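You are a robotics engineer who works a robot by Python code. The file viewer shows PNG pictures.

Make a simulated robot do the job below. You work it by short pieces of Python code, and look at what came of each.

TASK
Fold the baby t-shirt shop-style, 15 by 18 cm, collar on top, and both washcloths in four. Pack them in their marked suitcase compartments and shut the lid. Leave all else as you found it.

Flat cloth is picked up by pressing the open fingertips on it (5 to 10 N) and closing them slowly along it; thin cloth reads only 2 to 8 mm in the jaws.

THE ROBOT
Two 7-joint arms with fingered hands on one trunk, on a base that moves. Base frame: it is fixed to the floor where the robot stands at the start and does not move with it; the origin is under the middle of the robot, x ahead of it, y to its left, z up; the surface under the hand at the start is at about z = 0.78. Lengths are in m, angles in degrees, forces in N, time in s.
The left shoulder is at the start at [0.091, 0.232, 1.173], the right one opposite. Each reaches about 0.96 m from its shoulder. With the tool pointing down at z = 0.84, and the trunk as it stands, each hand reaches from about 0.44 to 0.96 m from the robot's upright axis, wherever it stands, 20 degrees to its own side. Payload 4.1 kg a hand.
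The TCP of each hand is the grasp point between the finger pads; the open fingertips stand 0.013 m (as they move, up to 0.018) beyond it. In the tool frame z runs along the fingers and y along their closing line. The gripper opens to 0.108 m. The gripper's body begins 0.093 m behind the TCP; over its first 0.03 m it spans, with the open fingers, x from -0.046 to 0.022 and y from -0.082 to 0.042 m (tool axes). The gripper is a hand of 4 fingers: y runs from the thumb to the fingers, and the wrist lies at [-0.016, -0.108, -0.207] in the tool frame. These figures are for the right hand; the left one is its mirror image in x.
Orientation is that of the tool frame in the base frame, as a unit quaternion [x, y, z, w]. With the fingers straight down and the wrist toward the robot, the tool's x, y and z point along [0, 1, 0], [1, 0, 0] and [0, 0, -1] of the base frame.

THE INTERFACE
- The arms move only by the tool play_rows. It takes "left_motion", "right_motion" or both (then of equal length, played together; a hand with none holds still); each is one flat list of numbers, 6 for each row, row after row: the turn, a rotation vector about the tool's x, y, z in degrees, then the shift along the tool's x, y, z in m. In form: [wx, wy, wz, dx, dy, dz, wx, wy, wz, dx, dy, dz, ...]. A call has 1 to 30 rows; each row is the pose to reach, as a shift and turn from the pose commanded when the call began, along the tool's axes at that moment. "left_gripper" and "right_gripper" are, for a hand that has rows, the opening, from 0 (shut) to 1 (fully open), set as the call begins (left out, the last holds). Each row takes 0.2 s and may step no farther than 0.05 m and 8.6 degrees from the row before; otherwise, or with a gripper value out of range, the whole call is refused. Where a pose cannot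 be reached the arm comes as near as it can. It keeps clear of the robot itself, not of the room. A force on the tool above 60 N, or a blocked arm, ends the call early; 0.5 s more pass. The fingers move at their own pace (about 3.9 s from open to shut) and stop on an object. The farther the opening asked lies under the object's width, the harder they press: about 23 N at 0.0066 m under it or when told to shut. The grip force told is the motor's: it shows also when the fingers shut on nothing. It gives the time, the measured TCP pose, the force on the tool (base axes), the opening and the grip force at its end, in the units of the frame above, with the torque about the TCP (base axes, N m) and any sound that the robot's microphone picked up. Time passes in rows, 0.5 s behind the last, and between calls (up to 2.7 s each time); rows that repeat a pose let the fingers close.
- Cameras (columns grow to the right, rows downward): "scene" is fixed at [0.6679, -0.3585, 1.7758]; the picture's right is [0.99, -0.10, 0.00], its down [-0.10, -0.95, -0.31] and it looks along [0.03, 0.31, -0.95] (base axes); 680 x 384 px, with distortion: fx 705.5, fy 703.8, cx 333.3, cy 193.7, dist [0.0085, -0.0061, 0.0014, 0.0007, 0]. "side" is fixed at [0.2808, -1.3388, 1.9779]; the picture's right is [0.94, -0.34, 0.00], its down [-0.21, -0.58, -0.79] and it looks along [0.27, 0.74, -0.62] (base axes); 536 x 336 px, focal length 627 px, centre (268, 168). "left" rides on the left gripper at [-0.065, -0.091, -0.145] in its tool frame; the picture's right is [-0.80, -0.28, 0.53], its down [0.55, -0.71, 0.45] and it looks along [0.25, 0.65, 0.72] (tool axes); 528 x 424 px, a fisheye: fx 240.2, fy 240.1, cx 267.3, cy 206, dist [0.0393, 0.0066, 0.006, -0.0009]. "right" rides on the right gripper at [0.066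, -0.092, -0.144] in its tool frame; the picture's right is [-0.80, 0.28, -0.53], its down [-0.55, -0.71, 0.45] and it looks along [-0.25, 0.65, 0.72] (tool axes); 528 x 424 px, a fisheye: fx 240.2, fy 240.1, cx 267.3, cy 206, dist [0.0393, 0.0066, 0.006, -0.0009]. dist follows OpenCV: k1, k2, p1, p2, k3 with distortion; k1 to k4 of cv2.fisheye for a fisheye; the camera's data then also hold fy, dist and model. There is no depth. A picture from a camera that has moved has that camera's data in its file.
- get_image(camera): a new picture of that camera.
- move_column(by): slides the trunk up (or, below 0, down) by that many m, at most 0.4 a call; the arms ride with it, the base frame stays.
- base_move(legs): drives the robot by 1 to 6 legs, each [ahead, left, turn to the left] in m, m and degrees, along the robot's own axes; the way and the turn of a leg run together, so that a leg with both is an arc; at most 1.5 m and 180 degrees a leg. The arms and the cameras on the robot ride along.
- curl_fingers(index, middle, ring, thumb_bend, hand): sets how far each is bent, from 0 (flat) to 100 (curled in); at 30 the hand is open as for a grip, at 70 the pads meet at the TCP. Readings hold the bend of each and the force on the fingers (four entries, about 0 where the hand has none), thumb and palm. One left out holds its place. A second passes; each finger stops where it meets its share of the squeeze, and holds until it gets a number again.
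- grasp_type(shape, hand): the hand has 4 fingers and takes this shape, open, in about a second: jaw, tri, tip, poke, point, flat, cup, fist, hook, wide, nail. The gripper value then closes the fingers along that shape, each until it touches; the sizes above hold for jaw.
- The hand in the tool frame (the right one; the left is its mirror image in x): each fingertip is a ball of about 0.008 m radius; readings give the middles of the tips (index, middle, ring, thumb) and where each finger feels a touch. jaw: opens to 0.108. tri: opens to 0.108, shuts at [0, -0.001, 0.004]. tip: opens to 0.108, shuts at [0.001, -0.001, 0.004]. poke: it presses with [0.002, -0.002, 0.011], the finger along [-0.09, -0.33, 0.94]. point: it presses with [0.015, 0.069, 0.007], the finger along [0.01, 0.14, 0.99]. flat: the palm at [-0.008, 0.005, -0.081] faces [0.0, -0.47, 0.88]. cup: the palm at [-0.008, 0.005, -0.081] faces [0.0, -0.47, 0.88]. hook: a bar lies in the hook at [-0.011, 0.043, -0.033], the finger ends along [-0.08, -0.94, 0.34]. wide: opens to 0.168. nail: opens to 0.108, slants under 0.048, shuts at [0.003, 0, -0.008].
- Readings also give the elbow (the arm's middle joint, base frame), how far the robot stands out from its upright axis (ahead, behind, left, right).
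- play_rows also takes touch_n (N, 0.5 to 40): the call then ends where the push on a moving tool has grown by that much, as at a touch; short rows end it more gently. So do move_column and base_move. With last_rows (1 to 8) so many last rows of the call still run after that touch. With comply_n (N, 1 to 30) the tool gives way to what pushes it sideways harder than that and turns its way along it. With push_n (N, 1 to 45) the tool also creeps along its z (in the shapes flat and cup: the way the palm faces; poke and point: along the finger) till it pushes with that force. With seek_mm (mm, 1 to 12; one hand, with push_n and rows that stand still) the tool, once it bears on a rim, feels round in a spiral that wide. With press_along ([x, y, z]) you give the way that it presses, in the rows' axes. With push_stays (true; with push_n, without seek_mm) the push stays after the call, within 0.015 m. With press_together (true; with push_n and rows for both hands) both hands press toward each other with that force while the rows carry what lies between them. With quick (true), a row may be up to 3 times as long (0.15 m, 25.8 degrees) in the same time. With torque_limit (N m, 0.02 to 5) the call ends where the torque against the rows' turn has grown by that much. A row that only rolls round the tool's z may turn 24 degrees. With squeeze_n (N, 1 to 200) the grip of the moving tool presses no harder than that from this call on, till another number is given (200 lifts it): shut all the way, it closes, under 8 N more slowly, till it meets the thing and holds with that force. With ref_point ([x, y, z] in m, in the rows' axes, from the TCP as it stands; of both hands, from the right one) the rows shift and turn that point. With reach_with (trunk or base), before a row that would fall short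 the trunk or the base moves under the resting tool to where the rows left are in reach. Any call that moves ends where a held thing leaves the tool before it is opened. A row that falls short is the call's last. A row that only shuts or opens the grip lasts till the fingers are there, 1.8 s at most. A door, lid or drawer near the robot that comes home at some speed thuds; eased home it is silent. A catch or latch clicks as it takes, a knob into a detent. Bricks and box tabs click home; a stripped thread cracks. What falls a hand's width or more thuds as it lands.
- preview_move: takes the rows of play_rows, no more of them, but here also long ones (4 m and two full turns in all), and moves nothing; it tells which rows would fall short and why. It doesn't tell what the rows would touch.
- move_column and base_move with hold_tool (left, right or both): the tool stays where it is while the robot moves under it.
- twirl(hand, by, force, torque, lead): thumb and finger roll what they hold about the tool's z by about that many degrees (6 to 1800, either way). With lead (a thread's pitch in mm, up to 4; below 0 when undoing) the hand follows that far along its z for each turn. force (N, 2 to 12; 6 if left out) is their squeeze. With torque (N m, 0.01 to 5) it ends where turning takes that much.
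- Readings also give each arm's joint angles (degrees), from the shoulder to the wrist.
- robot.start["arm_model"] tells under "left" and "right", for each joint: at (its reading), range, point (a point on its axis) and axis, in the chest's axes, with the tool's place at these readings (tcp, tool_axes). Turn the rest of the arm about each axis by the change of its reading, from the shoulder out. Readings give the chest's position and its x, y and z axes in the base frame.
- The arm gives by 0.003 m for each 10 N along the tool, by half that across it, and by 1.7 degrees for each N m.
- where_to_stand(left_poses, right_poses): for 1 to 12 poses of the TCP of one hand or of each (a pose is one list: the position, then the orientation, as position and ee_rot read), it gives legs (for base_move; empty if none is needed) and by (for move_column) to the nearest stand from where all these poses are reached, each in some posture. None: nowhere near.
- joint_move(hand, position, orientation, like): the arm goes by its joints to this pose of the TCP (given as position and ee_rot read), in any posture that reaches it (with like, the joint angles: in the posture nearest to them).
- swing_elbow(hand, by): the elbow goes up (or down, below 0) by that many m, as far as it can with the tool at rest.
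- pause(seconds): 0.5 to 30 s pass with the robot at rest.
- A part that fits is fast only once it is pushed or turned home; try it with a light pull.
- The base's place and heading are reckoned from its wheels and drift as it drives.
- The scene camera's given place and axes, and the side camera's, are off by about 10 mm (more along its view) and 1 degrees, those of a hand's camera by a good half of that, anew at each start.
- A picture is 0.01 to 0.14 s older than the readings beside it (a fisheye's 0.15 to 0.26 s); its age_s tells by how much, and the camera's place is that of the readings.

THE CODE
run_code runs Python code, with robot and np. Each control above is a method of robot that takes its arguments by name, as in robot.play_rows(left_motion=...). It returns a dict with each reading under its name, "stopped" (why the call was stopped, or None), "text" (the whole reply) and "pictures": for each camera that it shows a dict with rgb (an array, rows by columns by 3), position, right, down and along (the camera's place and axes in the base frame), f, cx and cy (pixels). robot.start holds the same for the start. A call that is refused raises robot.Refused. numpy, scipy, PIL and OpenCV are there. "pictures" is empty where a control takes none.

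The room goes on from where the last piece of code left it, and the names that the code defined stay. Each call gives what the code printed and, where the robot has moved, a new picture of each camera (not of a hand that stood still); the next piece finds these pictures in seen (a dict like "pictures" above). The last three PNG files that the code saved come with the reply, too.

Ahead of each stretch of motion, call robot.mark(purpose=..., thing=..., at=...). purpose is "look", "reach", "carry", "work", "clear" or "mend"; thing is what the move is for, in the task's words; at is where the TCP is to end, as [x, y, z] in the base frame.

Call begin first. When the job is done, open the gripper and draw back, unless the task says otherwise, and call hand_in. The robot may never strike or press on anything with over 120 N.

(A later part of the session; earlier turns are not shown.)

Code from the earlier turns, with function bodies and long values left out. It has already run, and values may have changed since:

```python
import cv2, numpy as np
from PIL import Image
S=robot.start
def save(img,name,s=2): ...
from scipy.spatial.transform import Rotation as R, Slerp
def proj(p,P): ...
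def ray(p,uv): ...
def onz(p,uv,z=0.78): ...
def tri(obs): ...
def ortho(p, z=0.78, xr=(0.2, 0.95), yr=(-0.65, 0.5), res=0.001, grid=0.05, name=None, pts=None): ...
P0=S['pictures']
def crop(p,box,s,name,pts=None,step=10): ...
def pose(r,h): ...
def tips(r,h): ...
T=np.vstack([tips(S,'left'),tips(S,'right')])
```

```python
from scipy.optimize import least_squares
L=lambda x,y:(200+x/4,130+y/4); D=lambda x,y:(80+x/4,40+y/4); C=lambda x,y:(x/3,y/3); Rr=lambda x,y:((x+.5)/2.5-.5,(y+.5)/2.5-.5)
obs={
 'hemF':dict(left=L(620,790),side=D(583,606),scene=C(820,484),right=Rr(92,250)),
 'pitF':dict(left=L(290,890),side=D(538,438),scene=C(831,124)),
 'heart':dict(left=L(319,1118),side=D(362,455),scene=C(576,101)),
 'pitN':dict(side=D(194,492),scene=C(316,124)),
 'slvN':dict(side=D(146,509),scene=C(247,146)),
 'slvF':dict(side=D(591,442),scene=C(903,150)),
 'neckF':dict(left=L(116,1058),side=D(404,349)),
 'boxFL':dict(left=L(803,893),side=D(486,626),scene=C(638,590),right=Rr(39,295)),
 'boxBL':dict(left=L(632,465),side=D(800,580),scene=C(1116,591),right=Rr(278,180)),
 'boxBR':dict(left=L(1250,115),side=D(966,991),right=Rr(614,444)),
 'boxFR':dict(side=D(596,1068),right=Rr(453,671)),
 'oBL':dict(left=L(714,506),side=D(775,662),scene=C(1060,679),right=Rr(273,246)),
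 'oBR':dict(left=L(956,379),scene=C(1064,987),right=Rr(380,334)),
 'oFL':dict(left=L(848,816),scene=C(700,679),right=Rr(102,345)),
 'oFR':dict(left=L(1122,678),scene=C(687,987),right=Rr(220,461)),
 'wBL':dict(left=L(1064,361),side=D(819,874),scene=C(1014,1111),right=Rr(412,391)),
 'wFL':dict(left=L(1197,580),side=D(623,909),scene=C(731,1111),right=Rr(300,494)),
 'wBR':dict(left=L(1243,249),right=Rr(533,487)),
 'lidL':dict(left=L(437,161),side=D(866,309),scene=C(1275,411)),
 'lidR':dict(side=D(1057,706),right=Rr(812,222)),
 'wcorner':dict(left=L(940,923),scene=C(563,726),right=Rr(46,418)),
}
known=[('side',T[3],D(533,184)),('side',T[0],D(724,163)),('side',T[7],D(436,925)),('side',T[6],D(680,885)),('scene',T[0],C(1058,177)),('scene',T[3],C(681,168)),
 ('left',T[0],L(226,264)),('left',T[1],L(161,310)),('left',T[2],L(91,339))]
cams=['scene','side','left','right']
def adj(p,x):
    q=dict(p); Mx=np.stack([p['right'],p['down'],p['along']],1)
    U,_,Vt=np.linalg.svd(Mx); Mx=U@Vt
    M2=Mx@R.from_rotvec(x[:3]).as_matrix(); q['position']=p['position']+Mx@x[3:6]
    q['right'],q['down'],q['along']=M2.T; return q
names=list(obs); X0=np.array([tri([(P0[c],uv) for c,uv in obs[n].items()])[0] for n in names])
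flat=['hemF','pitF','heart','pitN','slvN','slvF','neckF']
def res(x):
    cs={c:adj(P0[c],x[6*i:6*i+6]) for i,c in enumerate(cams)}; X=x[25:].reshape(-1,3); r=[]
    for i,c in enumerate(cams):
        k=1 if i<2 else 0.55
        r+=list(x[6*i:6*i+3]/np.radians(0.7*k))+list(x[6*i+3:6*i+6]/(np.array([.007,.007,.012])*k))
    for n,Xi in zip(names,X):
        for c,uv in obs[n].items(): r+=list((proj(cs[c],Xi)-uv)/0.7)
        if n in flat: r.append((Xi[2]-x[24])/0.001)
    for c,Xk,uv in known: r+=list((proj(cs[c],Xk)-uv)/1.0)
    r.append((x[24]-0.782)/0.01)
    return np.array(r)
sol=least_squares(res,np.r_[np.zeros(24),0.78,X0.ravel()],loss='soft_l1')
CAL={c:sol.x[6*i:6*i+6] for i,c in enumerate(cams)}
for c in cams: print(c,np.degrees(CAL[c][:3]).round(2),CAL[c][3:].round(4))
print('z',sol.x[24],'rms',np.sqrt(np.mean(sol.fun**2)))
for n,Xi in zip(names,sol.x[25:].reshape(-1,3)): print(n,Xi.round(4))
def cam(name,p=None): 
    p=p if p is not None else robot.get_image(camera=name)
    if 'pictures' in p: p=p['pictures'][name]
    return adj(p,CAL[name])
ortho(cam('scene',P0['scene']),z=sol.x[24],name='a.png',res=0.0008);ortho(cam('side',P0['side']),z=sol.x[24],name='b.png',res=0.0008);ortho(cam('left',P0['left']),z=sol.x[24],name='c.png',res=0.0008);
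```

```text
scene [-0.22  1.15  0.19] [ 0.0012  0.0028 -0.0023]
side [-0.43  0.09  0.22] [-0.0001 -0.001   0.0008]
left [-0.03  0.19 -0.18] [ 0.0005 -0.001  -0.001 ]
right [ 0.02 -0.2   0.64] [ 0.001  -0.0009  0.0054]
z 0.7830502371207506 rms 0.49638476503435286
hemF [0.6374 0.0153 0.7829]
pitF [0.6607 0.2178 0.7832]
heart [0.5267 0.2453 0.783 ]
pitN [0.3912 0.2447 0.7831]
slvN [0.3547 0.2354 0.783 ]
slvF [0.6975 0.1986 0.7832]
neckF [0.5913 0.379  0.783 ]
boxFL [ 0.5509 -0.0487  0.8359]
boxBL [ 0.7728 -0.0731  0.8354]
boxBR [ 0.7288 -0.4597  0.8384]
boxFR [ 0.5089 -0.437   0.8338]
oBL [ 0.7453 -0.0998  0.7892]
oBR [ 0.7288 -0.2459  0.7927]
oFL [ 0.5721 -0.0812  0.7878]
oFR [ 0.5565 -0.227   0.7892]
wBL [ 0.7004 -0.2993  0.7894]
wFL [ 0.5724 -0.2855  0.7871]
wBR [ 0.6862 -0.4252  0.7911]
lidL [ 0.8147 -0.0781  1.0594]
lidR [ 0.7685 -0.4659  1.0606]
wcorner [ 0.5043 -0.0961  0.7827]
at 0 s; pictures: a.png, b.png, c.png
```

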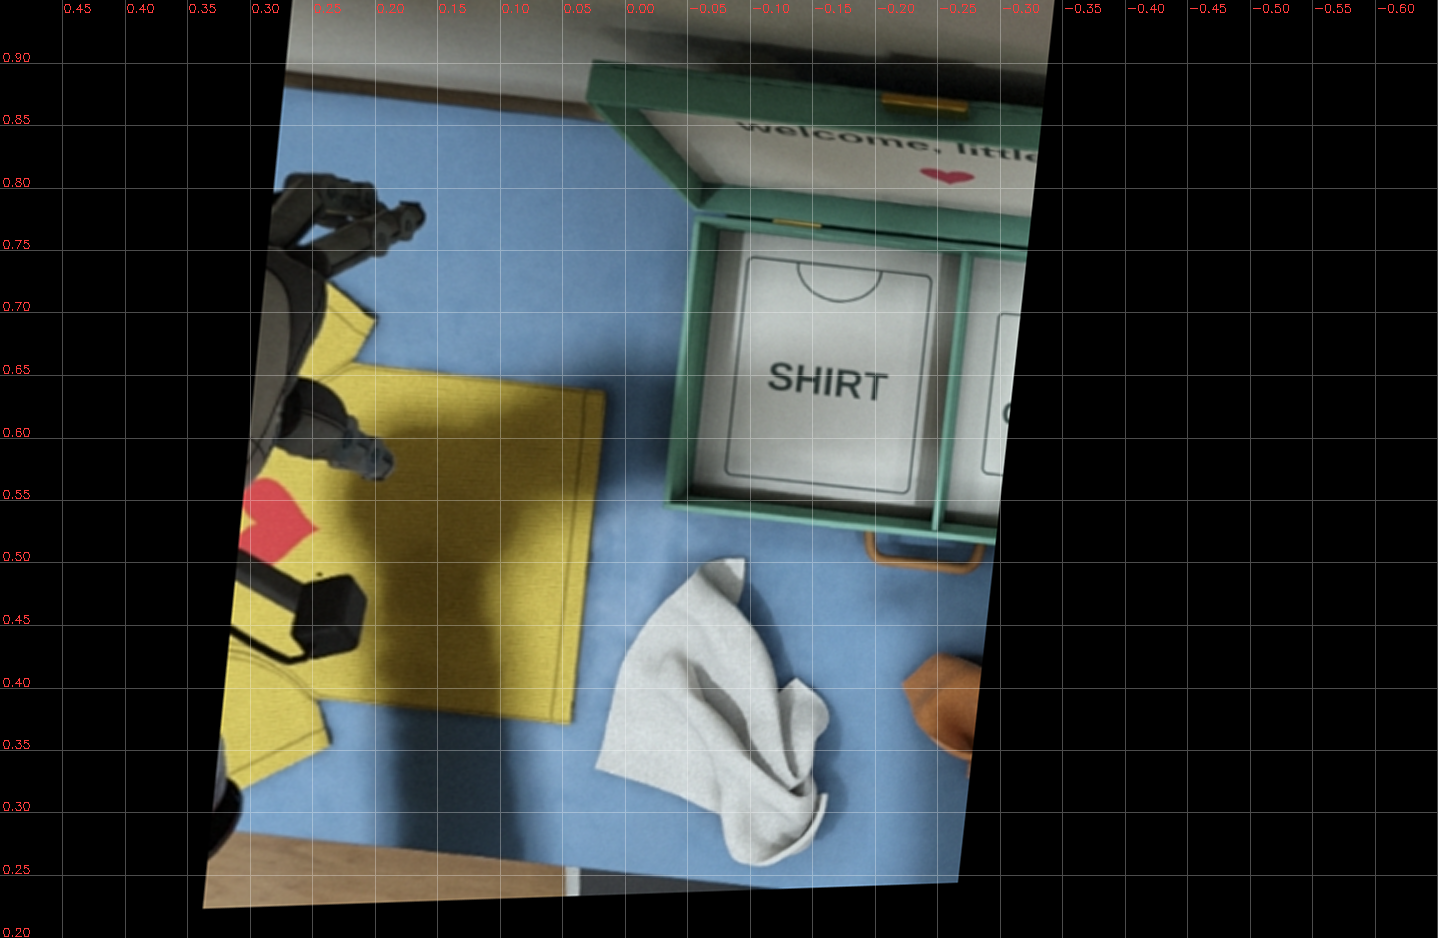

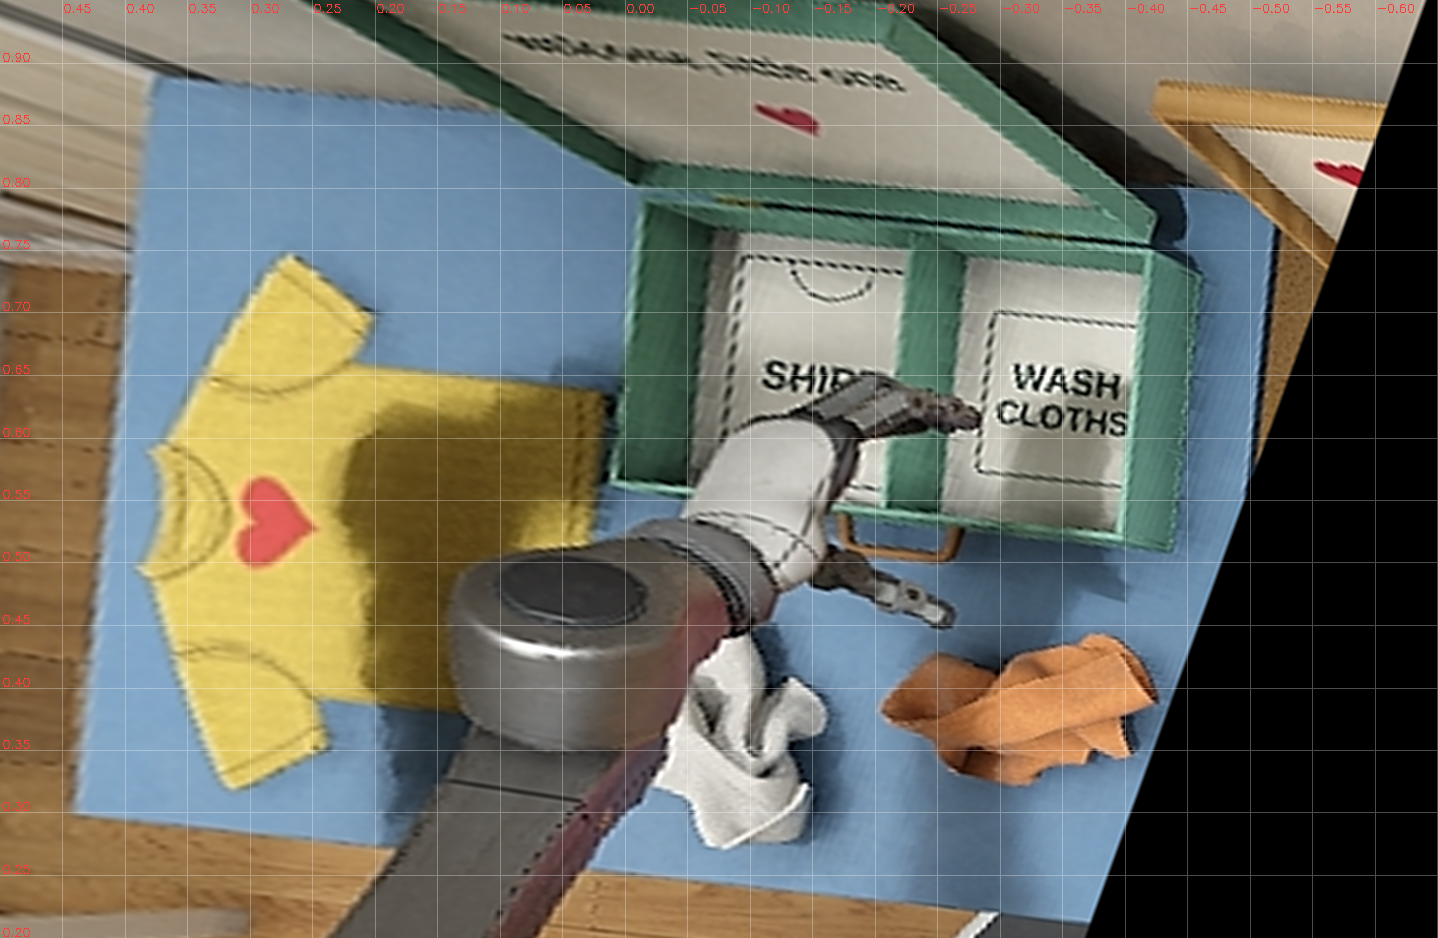

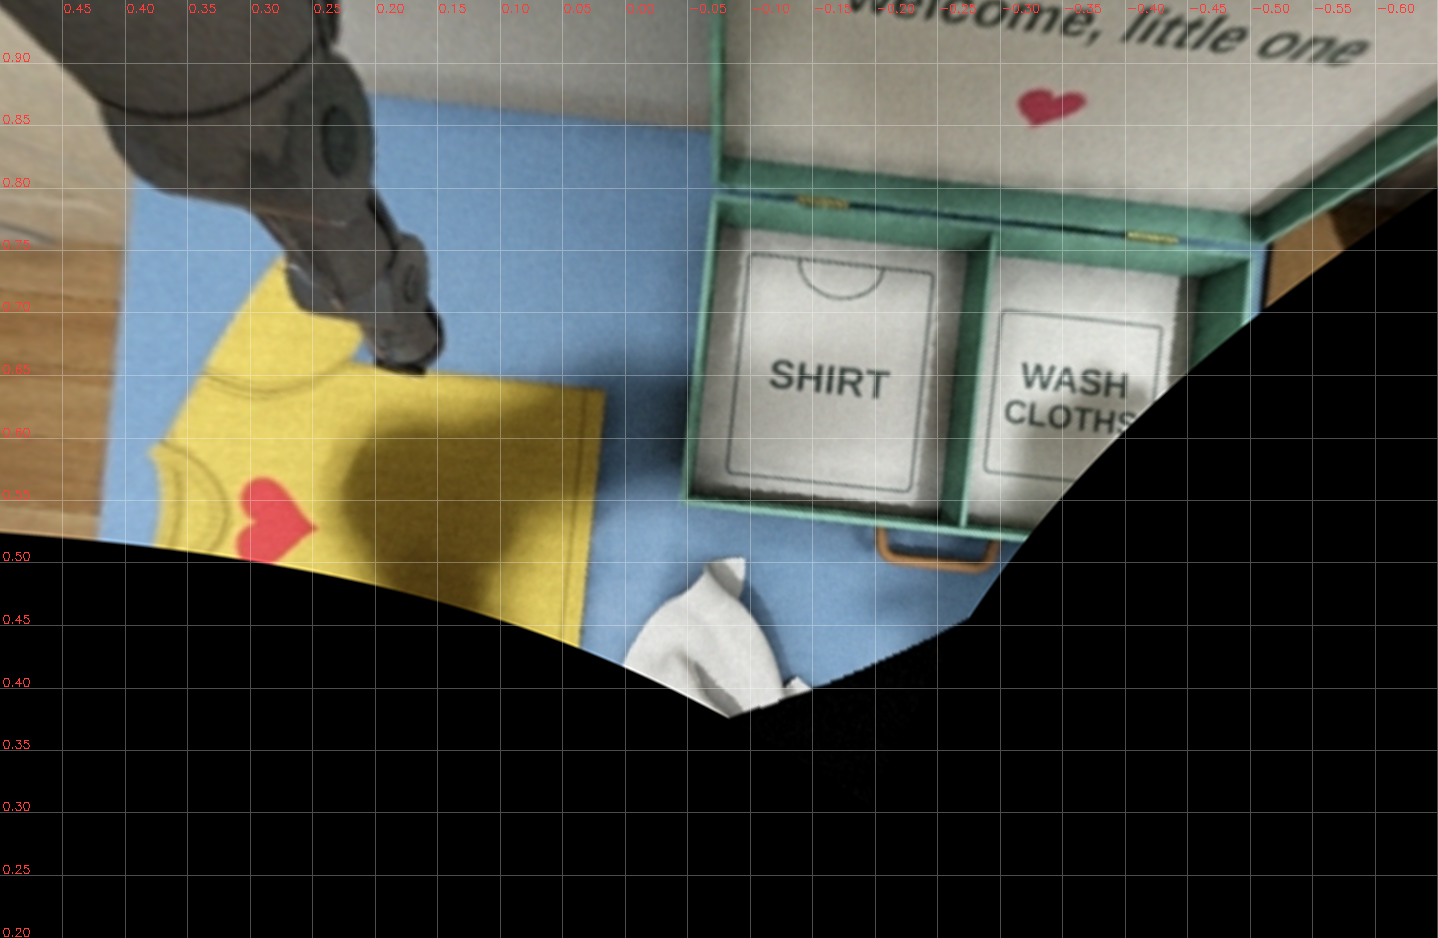

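```python
TH=np.radians(-6.3); RT=R.from_euler('z',TH); ZT=0.781
def W(u,v,h=0.): return RT.apply([u,v,ZT+h])
def UV(P): q=RT.inv().apply(P); return q-np.array([0,0,ZT])
R0=R.from_matrix(np.array([[0,1,0],[1,0,0],[0,0,-1.]]).T)
def ORI(yaw=0,pitch=0,roll=0):
    # yaw about up (table frame); pitch>0: fingertips swing forward (to tool +y); roll>0: wrist leans to tool -x (the robot's right)
    return RT*R.from_euler('z',yaw,degrees=True)*R.from_euler('x',roll,degrees=True)*R.from_euler('y',-pitch,degrees=True)*R0
print(ORI(0,30,0).apply([0,0,1]),ORI(0,0,20).apply([0,0,-1]))
def tview(p,h=0.002,ur=(0.2,0.9),vr=(-0.45,0.5),res=0.0008,grid=0.05,name=None,pts=None):
    us=np.arange(ur[1],ur[0],-res); vs=np.arange(vr[1],vr[0],-res)
    V,U=np.meshgrid(vs,us); P=RT.apply(np.stack([U,V,np.full_like(U,ZT+h)],-1).reshape(-1,3)).reshape(U.shape+(3,))
    uv=proj(p,P).astype(np.float32); im=cv2.remap(p['rgb'],uv[...,0],uv[...,1],cv2.INTER_CUBIC)
    if grid:
        ov=im.copy(); gx=np.arange(np.ceil(ur[0]/grid-1e-6)*grid,ur[1],grid); gy=np.arange(np.ceil(vr[0]/grid-1e-6)*grid,vr[1],grid)
        for x in gx: r=int(round((ur[1]-x)/res)); cv2.line(ov,(0,r),(im.shape[1],r),(255,255,255),1)
        for y in gy: c=int(round((vr[1]-y)/res)); cv2.line(ov,(c,0),(c,im.shape[0]),(255,255,255),1)
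        im=cv2.addWeighted(ov,0.25,im,0.75,0)
        for x in gx: r=int(round((ur[1]-x)/res)); cv2.putText(im,'%.2f'%x,(2,r-2),0,0.45,(255,30,30),1)
        for y in gy: c=int(round((vr[1]-y)/res)); cv2.putText(im,'%.2f'%y,(c+1,12),0,0.45,(255,30,30),1)
    if pts is not None:
        for q in pts: cv2.circle(im,(int(round((vr[1]-q[1])/res)),int(round((ur[1]-q[0])/res))),3,(255,0,255),-1)
    if name: Image.fromarray(im).save(name)
    return im
AM=S['arm_model']
def fk(h,q,full=False):
    m=AM[h]; Rm=np.eye(3); t=np.zeros(3); ax=[];pt=[]
    for i in range(7):
        a=np.array(m['axis'][i]);a=a/np.linalg.norm(a); p=np.array(m['point'][i])
        ax.append(Rm@a); pt.append(Rm@p+t)
        Ri=cv2.Rodrigues(a*np.radians(q[i]-m['at'][i]))[0]
        t=Rm@(p-Ri@p)+t; Rm=Rm@Ri
    P=Rm@np.array(m['tcp'])+t; O=Rm@np.array(m['tool_axes']).T
    return (P,O,np.array(ax),np.array(pt)) if full else (P,O)
def ik(h,P,O,q0,it=80):
    q=np.array(q0,float); rg=np.array(AM[h]['range']); mid=rg.mean(1); hw=(rg[:,1]-rg[:,0])/2
    for k in range(it):
        p,o,ax,pt=fk(h,q,True); e=np.r_[P-p,0.3*cv2.Rodrigues(O@o.T)[0].ravel()]
        J=np.vstack([np.cross(ax,p-pt).T,0.3*ax.T]); Ji=J.T@np.linalg.inv(J@J.T+1e-4*np.eye(6))
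        g=-((q-mid)/hw)**5*0.15*(k<it-15)
        dq=Ji@e+(np.eye(7)-Ji@J)@g; dq*=min(1,0.3/np.abs(dq).max()) if np.abs(dq).max()>0 else 1
        q=np.clip(q+np.degrees(dq),rg[:,0]+2,rg[:,1]-2)
    return q,np.linalg.norm(e),np.min(np.minimum(q-rg[:,0],rg[:,1]-q))
QN={'right':np.array(S['right_joint angles']),'left':np.array(S['right_joint angles'])}
print(fk('left',QN['left']), fk('left',QN['left']*np.array([1,1,1,1,1,1,1])))
print('desk leg',onz(cam('side',P0['side']),(67,163),0), 'base corner',onz(cam('side',P0['side']),(68,297),0.25))
for dz in [0,0.1,0.2,0.28]:
    print('dz',dz)
    for x in [0.3,0.35,0.4,0.45,0.5,0.6,0.7,0.8]:
        row=[]
        for y in [-0.3,-0.15,0,0.1]:
            q,e,mg=ik('right',np.array([x,y,0.79-1.148-dz]),R0.as_matrix(),QN['right']); row.append('%.3f/%2.0f'%(e,mg))
        print(x,row)
```

```text
[ 0.49698048 -0.05486716 -0.8660254 ] [-0.03753134 -0.33995467  0.93969262]
(array([ 0.47486557,  0.47174443, -0.10902912]), array([[-8.90977713e-04,  9.99996531e-01,  6.09927615e-03],
       [ 9.99999317e-01,  8.94152355e-04, -2.23383110e-03],
       [-2.23432320e-03,  6.09899301e-03, -9.99995834e-01]])) (array([ 0.47486557,  0.47174443, -0.10902912]), array([[-8.90977713e-04,  9.99996531e-01,  6.09927615e-03],
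       [ 9.99999317e-01,  8.94152355e-04, -2.23383110e-03],
       [-2.23432320e-03,  6.09899301e-03, -9.99995834e-01]]))
desk leg [1.69786927e-01 1.38830933e+00 2.22044605e-16] base corner [0.10722345 0.25868916 0.25      ]
dz 0
0.3 ['0.144/ 2', '0.076/ 2', '0.000/11', '0.000/ 5']
0.35 ['0.107/ 2', '0.043/ 2', '0.012/ 2', '0.000/ 8']
0.4 ['0.055/ 2', '0.031/ 2', '0.000/ 3', '0.000/10']
0.45 ['0.000/ 2', '0.000/ 2', '0.000/10', '0.000/14']
0.5 ['0.000/ 9', '0.000/ 9', '0.000/17', '0.501/ 2']
0.6 ['0.000/25', '0.000/25', '0.404/ 2', '0.506/ 2']
0.7 ['0.257/ 2', '0.335/ 2', '0.453/ 2', '0.545/ 2']
0.8 ['0.368/ 2', '0.424/ 2', '0.525/ 2', '0.607/ 2']
dz 0.1
0.3 ['0.000/ 5', '0.000/ 6', '0.000/21', '0.000/17']
0.35 ['0.000/ 7', '0.000/ 8', '0.000/22', '0.000/18']
0.4 ['0.000/11', '0.000/12', '0.000/18', '0.000/14']
0.45 ['0.000/16', '0.000/17', '0.000/19', '0.000/16']
0.5 ['0.000/22', '0.000/22', '0.000/23', '0.000/21']
0.6 ['0.000/36', '0.000/37', '0.000/34', '0.000/33']
0.7 ['0.000/55', '0.000/50', '0.551/ 2', '0.637/ 2']
0.8 ['0.477/ 2', '0.523/ 2', '0.613/ 2', '0.689/ 2']
dz 0.2
0.3 ['0.000/23', '0.000/23', '0.000/35', '0.000/24']
0.35 ['0.000/25', '0.000/25', '0.000/34', '0.000/25']
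0.4 ['0.000/28', '0.000/29', '0.000/34', '0.000/27']
0.45 ['0.000/32', '0.000/33', '0.000/36', '0.000/28']
0.5 ['0.000/37', '0.000/39', '0.000/38', '0.000/28']
0.6 ['0.000/52', '0.000/53', '0.000/38', '0.000/27']
0.7 ['0.000/59', '0.000/48', '0.000/33', '0.000/20']
0.8 ['0.000/36', '0.000/34', '0.710/ 2', '0.781/ 2']
dz 0.28
0.3 ['0.000/39', '0.000/39', '0.000/38', '0.000/25']
0.35 ['0.000/41', '0.000/41', '0.000/38', '0.000/25']
0.4 ['0.000/44', '0.000/44', '0.000/37', '0.000/25']
0.45 ['0.000/48', '0.000/49', '0.000/37', '0.000/25']
0.5 ['0.000/53', '0.000/51', '0.000/36', '0.000/24']
0.6 ['0.000/59', '0.000/47', '0.000/33', '0.000/20']
0.7 ['0.000/51', '0.000/40', '0.000/24', '0.079/ 2']
0.8 ['0.026/ 6', '0.077/ 2', '0.136/ 2', '0.159/ 3']
at 0 s; pictures: none, as the robot has not moved
```

```python
import json
last=S
def chest(r): return np.array(r['chest position']),np.array(r['chest axes']).T
def track(h,poses,r=None,dz=0,dx=0,n=6):
    r=r or last; c,A=chest(r); c=c+np.array([dx,0,dz]); q=np.array(r[h+'_joint angles'],float)
    p0,o0=fk(h,q); o0=R.from_matrix(o0); out=[]
    for P,O in poses:
        p1=A.T@(P-c); o1=R.from_matrix(A.T@O.as_matrix()); sl=Slerp([0,1],R.concatenate([o0,o1])); wm=99;we=0
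        for t in np.linspace(0,1,n+1)[1:]:
            q,e,mg=ik(h,p0+(p1-p0)*t,sl(t).as_matrix(),q,it=28); wm=min(wm,mg); we=max(we,e)
        out.append((round(we,3),round(mg),q.round().astype(int).tolist(),(A@fk(h,q,True)[3][3]+c).round(2).tolist())); p0,o0=p1,o1
    return out
for dz,dx in [(0.15,0),(0.2,0),(0.12,-0.12)]:
    print('dz',dz,dx)
    for h,v in [('right',0.105),('left',0.395)]:
        ps=[(W(0.572,v,0.01),ORI()),(W(0.71,v,0.33),ORI()),(W(0.40,v,0.02),ORI(0,30)),(W(0.66,v,0.01),ORI()),(W(0.40,v,0.02),ORI(0,-20))]
        for o in track(h,ps,dz=dz,dx=dx): print(h,o)
print(robot.where_to_stand(left_poses=[list(W(u,0.395,hh))+list(ORI(0,p).as_quat()) for u,hh,p in [(0.572,0.01,0),(0.71,.33,0),(0.40,0.02,30)]],right_poses=[list(W(u,0.105,hh))+list(ORI(0,p).as_quat()) for u,hh,p in [(0.572,0.01,0),(0.71,.33,0),(0.40,0.02,30)]])['text'])
```

```text
dz 0.15 0
right (np.float64(0.012), 33, [41, 15, -76, 89, 6, -82, 91], [0.34, -0.28, 1.02])
right (np.float64(0.0), 28, [82, 28, -73, 93, 49, -87, 88], [0.47, -0.29, 1.29])
right (np.float64(0.0), 21, [15, 9, -87, 93, -51, -94, 98], [0.18, -0.27, 0.93])
right (np.float64(0.0), 26, [37, 3, -53, 70, -3, -72, 69], [0.32, -0.21, 1.0])
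right (np.float64(0.0), 12, [27, 10, -69, 107, 11, -103, 85], [0.26, -0.26, 0.96])
left (np.float64(0.0), 46, [38, 62, -79, 98, 15, -37, 78], [0.27, 0.54, 1.16])
left (np.float64(0.0), 45, [70, 67, -69, 99, 63, -58, 49], [0.35, 0.52, 1.32])
left (np.float64(0.0), 40, [-21, 50, -27, 104, -70, -18, 113], [-0.03, 0.52, 1.05])
left (np.float64(0.0), 61, [42, 52, -72, 83, 29, -36, 61], [0.31, 0.49, 1.13])
left (np.float64(0.0), 23, [25, 72, -69, 121, 34, -55, 63], [0.19, 0.58, 1.18])
dz 0.2 0
right (np.float64(0.003), 34, [37, 11, -74, 79, 0, -76, 89], [0.31, -0.26, 1.05])
right (np.float64(0.0), 25, [72, 23, -66, 91, 38, -90, 83], [0.46, -0.28, 1.26])
right (np.float64(0.0), 30, [10, 7, -83, 83, -57, -84, 102], [0.14, -0.26, 0.97])
right (np.float64(0.0), 25, [37, 2, -56, 60, -4, -64, 73], [0.32, -0.2, 1.05])
right (np.float64(0.0), 20, [22, 8, -69, 99, 7, -95, 82], [0.23, -0.26, 1.0])
left (np.float64(0.0), 55, [35, 57, -78, 89, 11, -33, 79], [0.27, 0.52, 1.17])
left (np.float64(0.0), 46, [66, 65, -70, 98, 58, -55, 51], [0.35, 0.52, 1.34])
left (np.float64(0.0), 41, [-25, 23, -6, 94, -76, 6, 95], [-0.07, 0.38, 1.02])
left (np.float64(0.0), 70, [41, 47, -76, 74, 26, -30, 64], [0.32, 0.47, 1.16])
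left (np.float64(0.0), 31, [23, 67, -71, 113, 30, -51, 63], [0.19, 0.57, 1.2])
dz 0.12 -0.12
right (np.float64(0.61), 2, [-64, 145, 40, 115, 18, -59, 168], [0.17, -0.49, 1.45])
right (np.float64(0.565), 2, [-64, 145, 67, 92, 70, -52, 102], [0.17, -0.48, 1.46])
right (np.float64(0.649), 2, [-64, 145, 42, 142, 17, -113, 170], [0.17, -0.49, 1.45])
right (np.float64(0.672), 2, [-64, 145, 40, 104, 18, -49, 165], [0.17, -0.49, 1.45])
right (np.float64(0.617), 2, [-64, 145, 46, 126, 32, -47, 158], [0.17, -0.48, 1.45])
left (np.float64(0.0), 64, [50, 53, -79, 80, 37, -33, 60], [0.22, 0.49, 1.14])
left (np.float64(0.0), 57, [79, 49, -68, 62, 74, -58, 26], [0.31, 0.42, 1.29])
left (np.float64(0.0), 44, [-4, 49, -33, 100, -40, -22, 88], [-0.05, 0.52, 1.0])
left (np.float64(0.0), 52, [58, 39, -80, 54, 58, -29, 39], [0.28, 0.4, 1.13])
left (np.float64(0.0), 38, [41, 66, -71, 106, 51, -55, 53], [0.15, 0.55, 1.16])
legs: [[0.075, 0.0, 0.0]]
by: 0.1
at 0 s; pictures: scene, side
```

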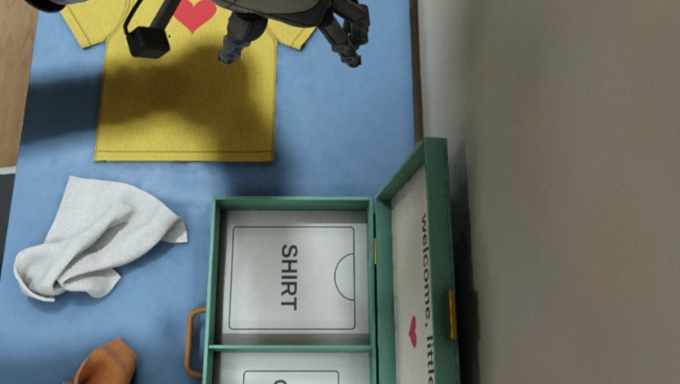

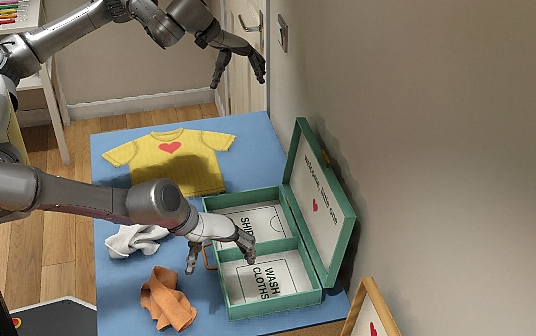

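```python
def PZ(P,O): return [float(a) for a in list(P)+list(O.as_quat())]
for h,v in [('right',0.105),('left',0.395)]:
    for u,hh,p in [(0.572,0.01,0),(0.71,.33,0),(0.66,.33,0),(0.40,0.02,30),(0.40,0.02,0),(0.66,0.01,0),(0.40,0.02,-20)]:
        t=robot.where_to_stand(**{h+'_poses':[PZ(W(u,v,hh),ORI(0,p))]})
        print(h,u,hh,p,t.get('legs'),t.get('by'))
def rel(p0,o0,P,O): return list(np.degrees((o0.inv()*O).as_rotvec()))+list(o0.inv().apply(P-p0))
def prev(h,poses,r=None):
    p0,o0=pose(r or last,h); rows=[]
    for P,O in poses: rows+=rel(p0,o0,P,O)
    return robot.preview_move(**{h+'_motion':[float(a) for a in rows]})['text']
print(prev('right',[(W(0.572,0.105,0.1),ORI()),(W(0.572,0.105,0.01),ORI()),(W(0.71,.105,0.33),ORI()),(W(0.40,.105,0.02),ORI(0,30))]))
print(prev('left',[(W(0.572,0.395,0.1),ORI()),(W(0.572,0.395,0.01),ORI()),(W(0.71,.395,0.33),ORI()),(W(0.40,.395,0.02),ORI(0,30))]))
```

```text
right 0.572 0.01 0 [] 0.0
right 0.71 0.33 0 [[0.075, 0.0, 0.0]] 0.1
right 0.66 0.33 0 [] 0.1
right 0.4 0.02 30 [] 0.0
right 0.4 0.02 0 [] 0.0
right 0.66 0.01 0 [] 0.0
right 0.4 0.02 -20 [] 0.0
left 0.572 0.01 0 [] 0.0
left 0.71 0.33 0 [] 0.0
left 0.66 0.33 0 [] 0.0
left 0.4 0.02 30 [] 0.0
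left 0.4 0.02 0 [] 0.0
left 0.66 0.01 0 [] 0.0
left 0.4 0.02 -20 [] 0.0
right hand would fall short: row 3, 4 (row 3: the arm would meet the other arm; short by 0.075 m and 0.0 degrees; another posture of the arm reaches the last pose; with reach_with the robot looks for a place from which the rows are in reach)
right fingertips at the last pose, as now bent (base frame): [[0.463, 0.064, 0.829], [0.461, 0.045, 0.829], [0.458, 0.027, 0.833], [0.355, 0.06, 0.769]]
every row is in reach
left fingertips at the last pose, as now bent (base frame): [[0.494, 0.335, 0.829], [0.496, 0.354, 0.828], [0.497, 0.372, 0.832], [0.39, 0.362, 0.769]]
at 0 s; pictures: scene, side
```

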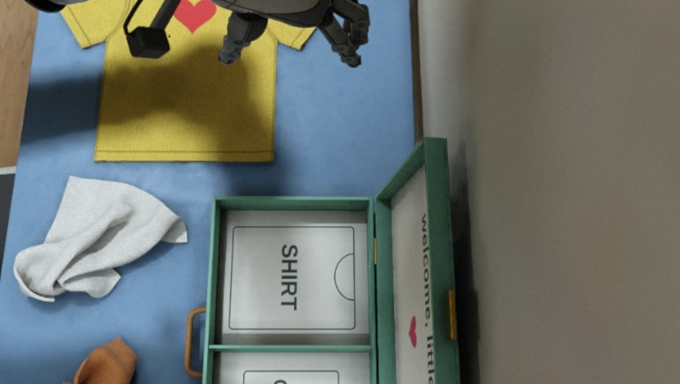

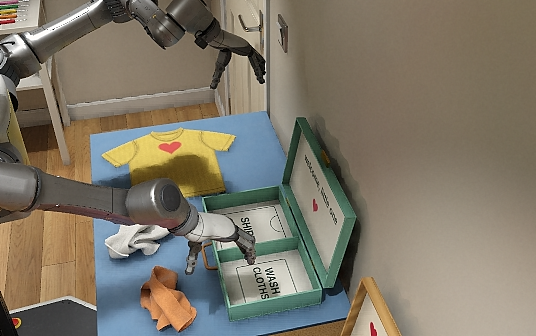

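```python
from scipy.interpolate import PchipInterpolator, CubicSpline
CMD={h:pose(S,h) for h in ('left','right')}
def sync(r,hs=('left','right')):
    for h in hs: CMD[h]=pose(r,h)
def plan(wps,step=0.04,astep=7.5,ease=True,nmin=1):
    # wps: {hand:[(P,O),...]} equal counts; returns {hand:[(P,O) per row]}
    hs=list(wps); K=len(wps[hs[0]]); full={h:[CMD[h]]+list(wps[h]) for h in hs}
    seg=[max(max(np.linalg.norm(full[h][i+1][0]-full[h][i][0])/step,np.degrees((full[h][i][1].inv()*full[h][i+1][1]).magnitude())/astep) for h in hs)+1e-3 for i in range(K)]
    s=np.r_[0,np.cumsum(seg)]; n=max(nmin,int(np.ceil(s[-1]*(1.12 if ease else 1))))
    while True:
        t=np.arange(n+1)/n
        if ease and n>=4:
            w=np.minimum(1,np.minimum(np.arange(n)+1,n-np.arange(n))/2.2); t=np.r_[0,np.cumsum(w)]/w.sum()
        t=np.clip(t*s[-1],0,s[-1]); out={}; ok=True
        for h in hs:
            Ps=PchipInterpolator(s,np.array([a[0] for a in full[h]]))(t); Os=Slerp(s,R.concatenate([a[1] for a in full[h]]))(t)
            if np.linalg.norm(np.diff(Ps,axis=0),axis=1).max()>0.049 or np.degrees((Os[:-1].inv()*Os[1:]).magnitude()).max()>8.4: ok=False
            out[h]=[(Ps[i],Os[i]) for i in range(1,n+1)]
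        if ok: return out
        n+=1
def torows(h,ps):
    rows=[]
    for P,O in ps: rows+=rel(*CMD[h],P,O)
    return [float(a) for a in rows]
def status(r,hs=('left','right')):
    for h in hs:
        p,o=pose(r,h); print(h,'uvh',UV(p).round(4),'err',(p-CMD[h][0]).round(4),round(np.degrees((o.inv()*CMD[h][1]).magnitude()),1),'F',r[h+'_force'],'w',r[h+'_gripper_width'],'gf',r[h+'_finger_force'],'ff',r[h+'_finger forces'],'q',np.round(r[h+'_joint angles']).astype(int).tolist())
    print('t',r['clock'],'stopped',r['stopped'],[l for l in r['text'].split('\n') if any(k in l for k in ('sound','short','heard','touch'))])
def play(pl,grip=None,hold=0,quiet=False,**kw):
    global last
    pl={h:list(v)+[v[-1]]*hold for h,v in pl.items()}; n=len(next(iter(pl.values()))); i=0
    while i<n:
        m=min(30,n-i); a={h+'_motion':torows(h,pl[h][i:i+m]) for h in pl}
        if grip and i==0: a.update({h+'_gripper':float(g) for h,g in grip.items()})
        r=robot.play_rows(**a,**kw); last=r
        for h in pl: CMD[h]=pl[h][i+m-1]
        if r['stopped']: 
            status(r,list(pl)); sync(r,list(pl)); return r
        i+=m
    if not quiet: status(r,list(pl))
    return r
def pv(pl):
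    n=len(next(iter(pl.values()))); idx=np.unique(np.linspace(0,n-1,min(n,30)).round().astype(int))
    t=robot.preview_move(**{h+'_motion':torows(h,[pl[h][i] for i in idx]) for h in pl})['text']
    t='\n'.join(l for l in t.split('\n') if 'fingertips' not in l); print(n,'rows:',t); return 'fall short' not in t
def mark(purpose,thing,P): robot.mark(purpose=purpose,thing=thing,at=[float(a) for a in P])
mark('reach','baby t-shirt',W(0.572,0.395,0.06))
r=robot.move_column(by=0.16,hold_tool='both'); last=r; status(r); sync(r); print(r['chest position'])
pl=plan({'left':[(W(0.60,0.33,0.22),ORI()),(W(0.572,0.395,0.05),ORI())],'right':[(W(0.54,0.03,0.17),ORI()),(W(0.572,0.105,0.05),ORI())]})
if pv(pl): r=play(pl,grip={'left':0.38,'right':0.38}); print(r['text'])
```

```text
left uvh [0.6722 0.0547 0.3789] err [-0.0002 -0.0002 -0.0008] 0.2 F [0.2, -0.8, 1.2] w 0.1076 gf 0.1 ff [0.0, 0.1, 0.0, 0.0, 0.0, 0.0] q [88, 36, -76, 106, 56, -86, 90]
right uvh [ 0.531  -0.4163  0.2538] err [ 0.      0.     -0.0008] 0.2 F [1.8, 1.5, 0.6] w 0.1078 gf 0.0 ff [0.0, 0.1, 0.1, 0.0, 0.0, 0.1] q [8, 108, -43, 132, 34, -31, 76]
t 2.9 stopped None []
[0.0046, -0.0024, 1.307]
18 rows: every row is in reach
left uvh [0.5724 0.3963 0.0511] err [0.0005 0.0013 0.0011] 0.2 F [-0.6, 0.3, 0.6] w 0.0427 gf 0.0 ff [0.1, 0.0, 0.1, 0.0, 0.0, 0.0] q [41, 66, -80, 103, 17, -39, 79]
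right uvh [0.5709 0.1054 0.052 ] err [-0.0011  0.0005  0.002 ] 0.3 F [0.5, -0.9, 0.4] w 0.041 gf 0.1 ff [0.0, 0.1, 0.1, 0.0, 0.0, 0.0] q [39, 14, -70, 94, 3, -88, 86]
t 7.7 stopped None []
clock: 7.7
left_position: [0.6124, 0.3311, 0.8321]
left_ee_rot: [0.746, 0.666, 0.0, 0.0]
left_force: [-0.6, 0.3, 0.6]
left_moment: [0.12, -0.03, -0.09]
left_gripper_width: 0.0427
left_finger_force: 0.0
left_shape: jaw
left_bend: [55.0, 55.0, 55.0, 54.0]
left_finger forces: [0.1, 0.0, 0.1, 0.0, 0.0, 0.0]
left_fingertips: [[-0.0079, 0.0285, 0.0039], [0.0097, 0.0279, 0.0037], [0.028, 0.0288, -0.0006], [0.0018, -0.0286, 0.0032]]
left_joint angles: [41.1, 65.5, -80.5, 103.3, 17.0, -39.2, 78.9]
left_elbow: [0.271, 0.552, 1.196]
right_position: [0.579, 0.0421, 0.833]
right_ee_rot: [0.745, 0.667, 0.001, 0.002]
right_force: [0.5, -0.9, 0.4]
right_moment: [0.17, 0.2, 0.11]
right_gripper_width: 0.041
right_finger_force: 0.1
right_shape: jaw
right_bend: [55.0, 55.0, 55.0, 54.0]
right_finger forces: [0.0, 0.1, 0.1, 0.0, 0.0, 0.0]
right_fingertips: [[0.0091, 0.0284, 0.0041], [-0.0104, 0.0276, 0.003], [-0.0269, 0.0289, 0.0009], [-0.0016, -0.0283, 0.0036]]
right_joint angles: [39.0, 13.8, -70.2, 93.5, 3.3, -87.8, 85.8]
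right_elbow: [0.331, -0.273, 1.022]
left joints allow a turn about the tool's z of: [360.0, -130.0]
right joints allow a turn about the tool's z of: [60.0, -90.0]
trunk travel left (down, up): [-0.815, 0.125]
robot x, y, heading: [0.0006, 0.0011, -0.1]
stands out: [0.68, 0.29, 0.63, 0.34]
chest position: [0.0049, 0.002, 1.3083]
chest axes: [[1.0, 0.0001, -0.0037], [-0.0001, 1.0, -0.0015], [0.0037, 0.0015, 1.0]]
at 8 s; pictures: scene, right, left, side
```

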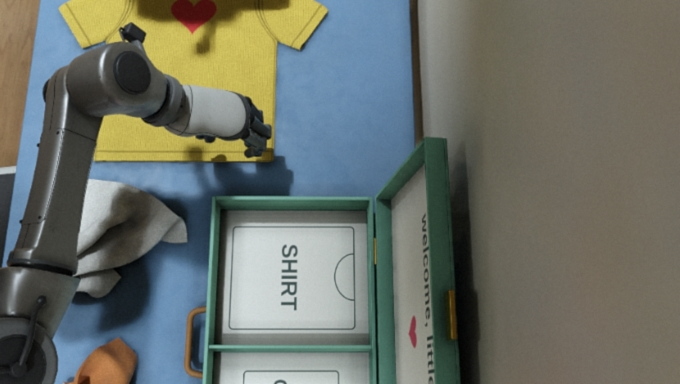

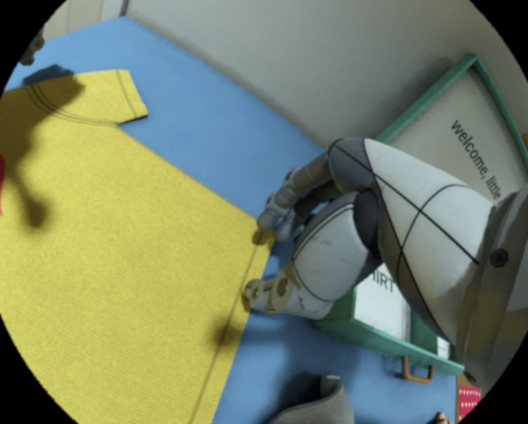

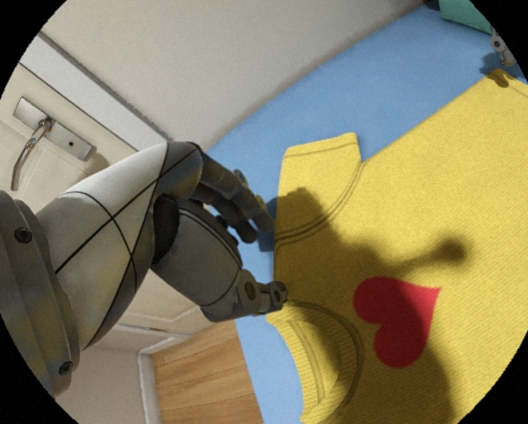

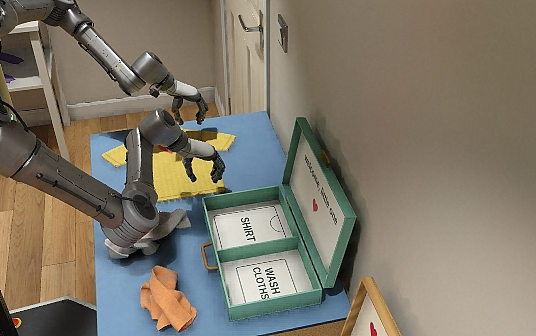

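```python
def tipsuv(r=None):
    r=r or last; return [UV(t) for h in ('left','right') for t in tips(r,h)]
def views(ur=(0.25,0.8),vr=(0.0,0.5),res=0.0008,h=0.002,cams=('left','right','scene','side'),name='a.png',pts=None,cols=2,grid=0.05):
    global PIC
    PIC={c:cam(c) for c in cams}
    ims=[tview(PIC[c],h,ur,vr,res,grid=grid,pts=pts) for c in cams]
    while len(ims)%cols: ims.append(np.zeros_like(ims[0]))
    Image.fromarray(np.vstack([np.hstack(ims[i:i+cols]) for i in range(0,len(ims),cols)])).save(name)
views(pts=tipsuv(),res=0.0007)
```

```text
at 8 s; pictures: a.png
```

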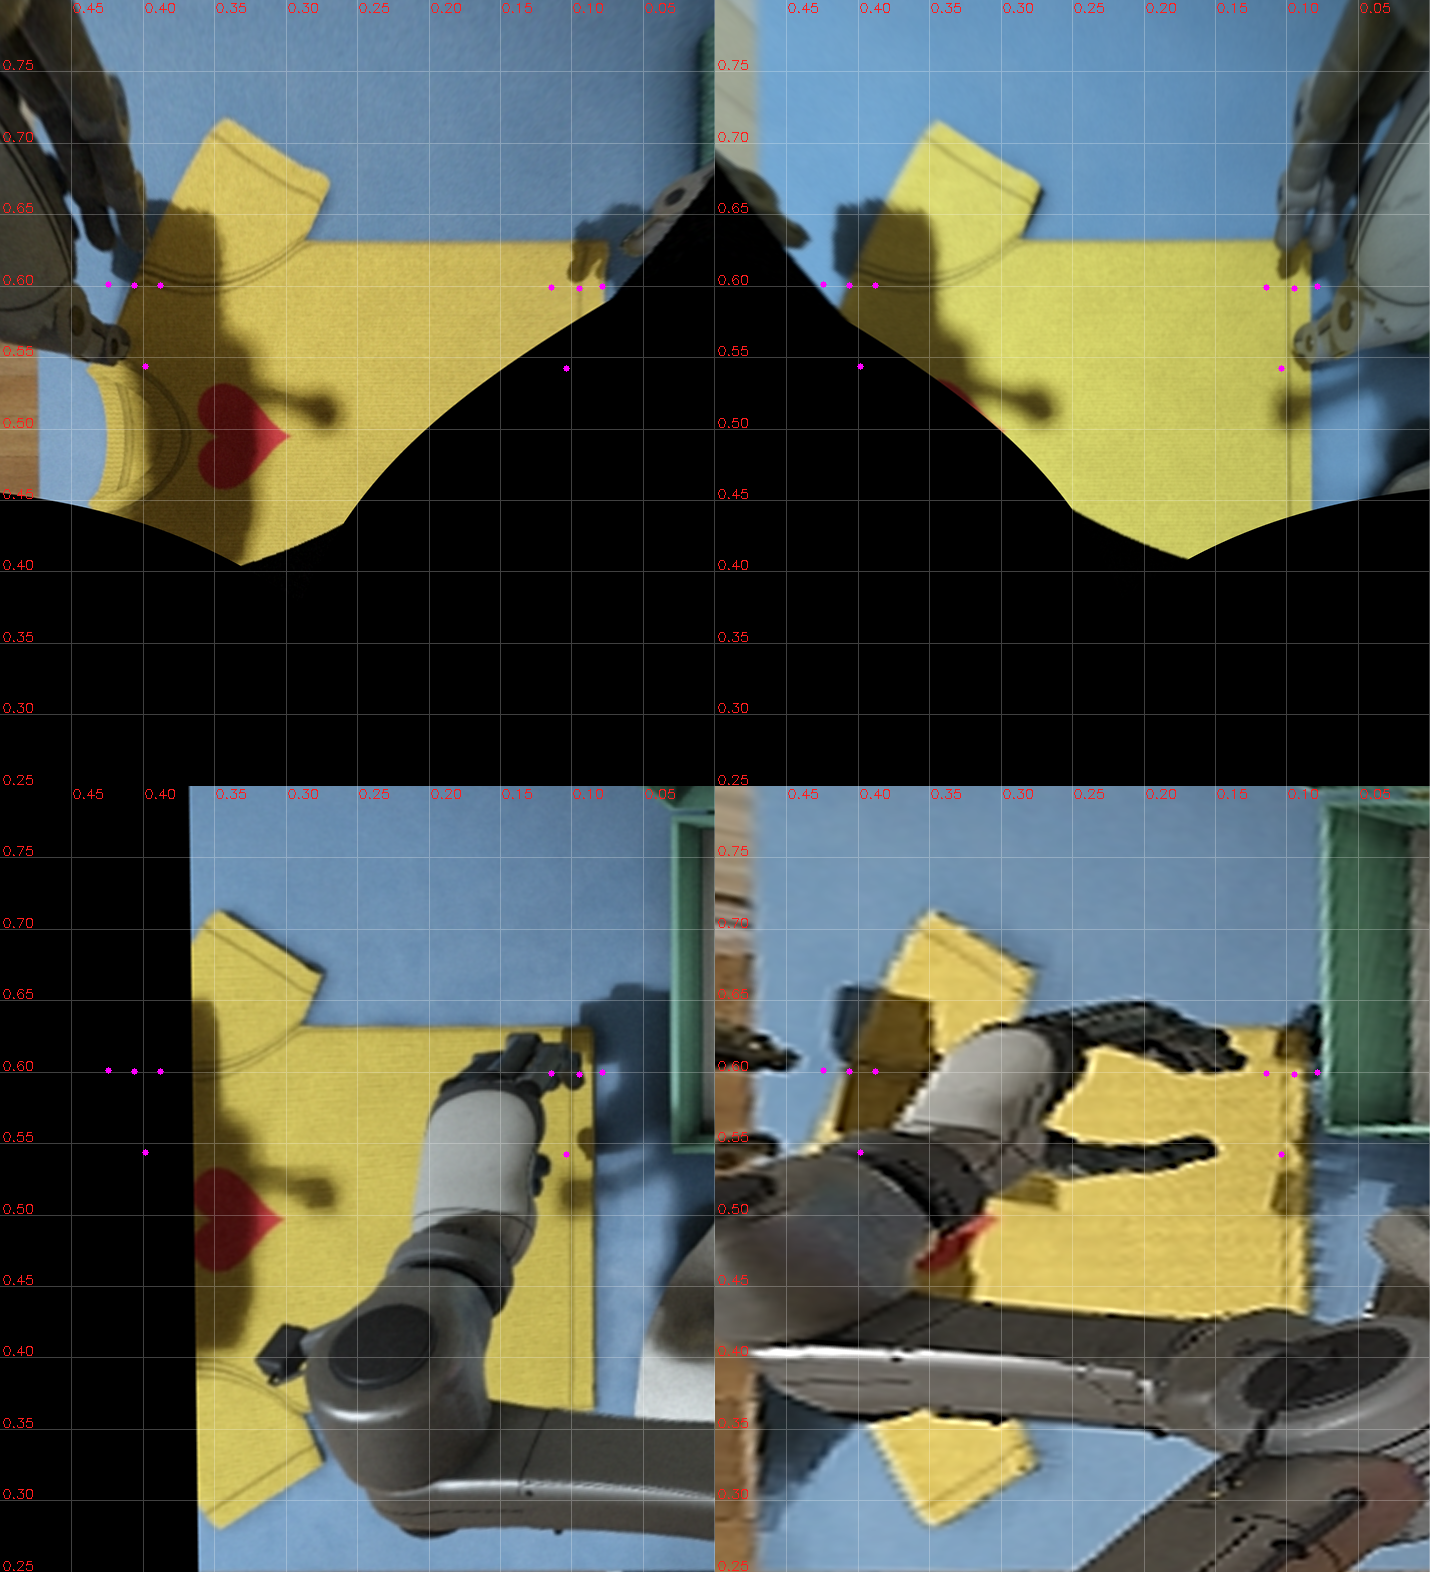

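```python
def still(hs,n): return {h:[CMD[h]]*n for h in hs}
B=('left','right')
mark('reach','baby t-shirt',W(0.571,0.388,0.012))
r=play(plan({'left':[(W(0.571,0.388,0.016),ORI())],'right':[(W(0.572,0.108,0.016),ORI())]},step=0.02))
r=play(still(B,4),push_n=7); print(r['text'])
```

```text
left uvh [0.5717 0.3891 0.0174] err [0.0008 0.001  0.0014] 0.2 F [0.0, 0.2, 1.5] w 0.0427 gf 0.0 ff [0.0, 0.1, 0.0, 0.0, 0.1, 0.0] q [38, 62, -80, 99, 14, -38, 80]
right uvh [0.5709 0.1087 0.0177] err [-0.001   0.0008  0.0017] 0.1 F [1.1, -0.8, 0.6] w 0.041 gf 0.0 ff [0.0, 0.0, 0.0, 0.1, 0.0, 0.1] q [38, 12, -72, 88, 1, -83, 87]
t 8.5 stopped None []
left uvh [0.5721 0.3888 0.0127] err [ 0.0012  0.0007 -0.0033] 0.2 F [-0.3, 0.7, 7.9] w 0.0428 gf 0.0 ff [0.1, 0.0, 0.0, 0.0, 0.0, 0.0] q [38, 61, -79, 98, 13, -38, 80]
right uvh [0.5705 0.1086 0.0132] err [-0.0014  0.0007 -0.0028] 0.3 F [0.9, -1.0, 5.8] w 0.0421 gf 0.1 ff [0.1, 0.0, 0.1, 0.1, 0.0, 0.1] q [37, 12, -72, 87, 1, -82, 87]
t 9.6 stopped None []
clock: 9.6
left_position: [0.6113, 0.3237, 0.7937]
left_ee_rot: [0.746, 0.666, 0.001, 0.001]
left_force: [-0.3, 0.7, 7.9]
left_mean force: [-0.27, -0.37, 2.15]
left_moment: [0.09, 0.12, 0.13]
left_gripper_width: 0.0428
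left_finger_force: 0.0
left_shape: jaw
left_bend: [55.0, 55.0, 55.0, 54.0]
left_finger forces: [0.1, 0.0, 0.0, 0.0, 0.0, 0.0]
left_fingertips: [[-0.0079, 0.0285, 0.0039], [0.0097, 0.0279, 0.0037], [0.028, 0.0288, -0.0006], [0.0018, -0.0286, 0.0032]]
left_joint angles: [37.7, 61.0, -79.3, 97.8, 13.1, -37.6, 79.5]
left_elbow: [0.27, 0.539, 1.163]
right_position: [0.579, 0.0453, 0.7942]
right_ee_rot: [0.745, 0.667, 0.002, 0.002]
right_force: [0.9, -1.0, 5.8]
right_mean force: [1.03, -0.9, 3.42]
right_moment: [0.05, 0.08, 0.12]
right_gripper_width: 0.0421
right_finger_force: 0.1
right_shape: jaw
right_bend: [55.0, 55.0, 55.0, 54.0]
right_finger forces: [0.1, 0.0, 0.1, 0.1, 0.0, 0.1]
right_fingertips: [[0.0091, 0.0284, 0.0041], [-0.0104, 0.0276, 0.003], [-0.0269, 0.0289, 0.0009], [-0.0016, -0.0283, 0.0036]]
right_joint angles: [37.3, 12.2, -71.7, 87.1, 1.0, -82.3, 87.1]
right_elbow: [0.32, -0.265, 1.012]
left joints allow a turn about the tool's z of: [340.0, -140.0]
right joints allow a turn about the tool's z of: [60.0, -80.0]
trunk travel left (down, up): [-0.815, 0.125]
robot x, y, heading: [0.0006, 0.0011, -0.1]
stands out: [0.68, 0.29, 0.62, 0.33]
chest position: [0.0037, 0.0016, 1.3085]
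chest axes: [[1.0, 0.0, -0.0028], [-0.0001, 1.0, -0.0012], [0.0028, 0.0012, 1.0]]
at 10 s; pictures: scene, right, left, side
```

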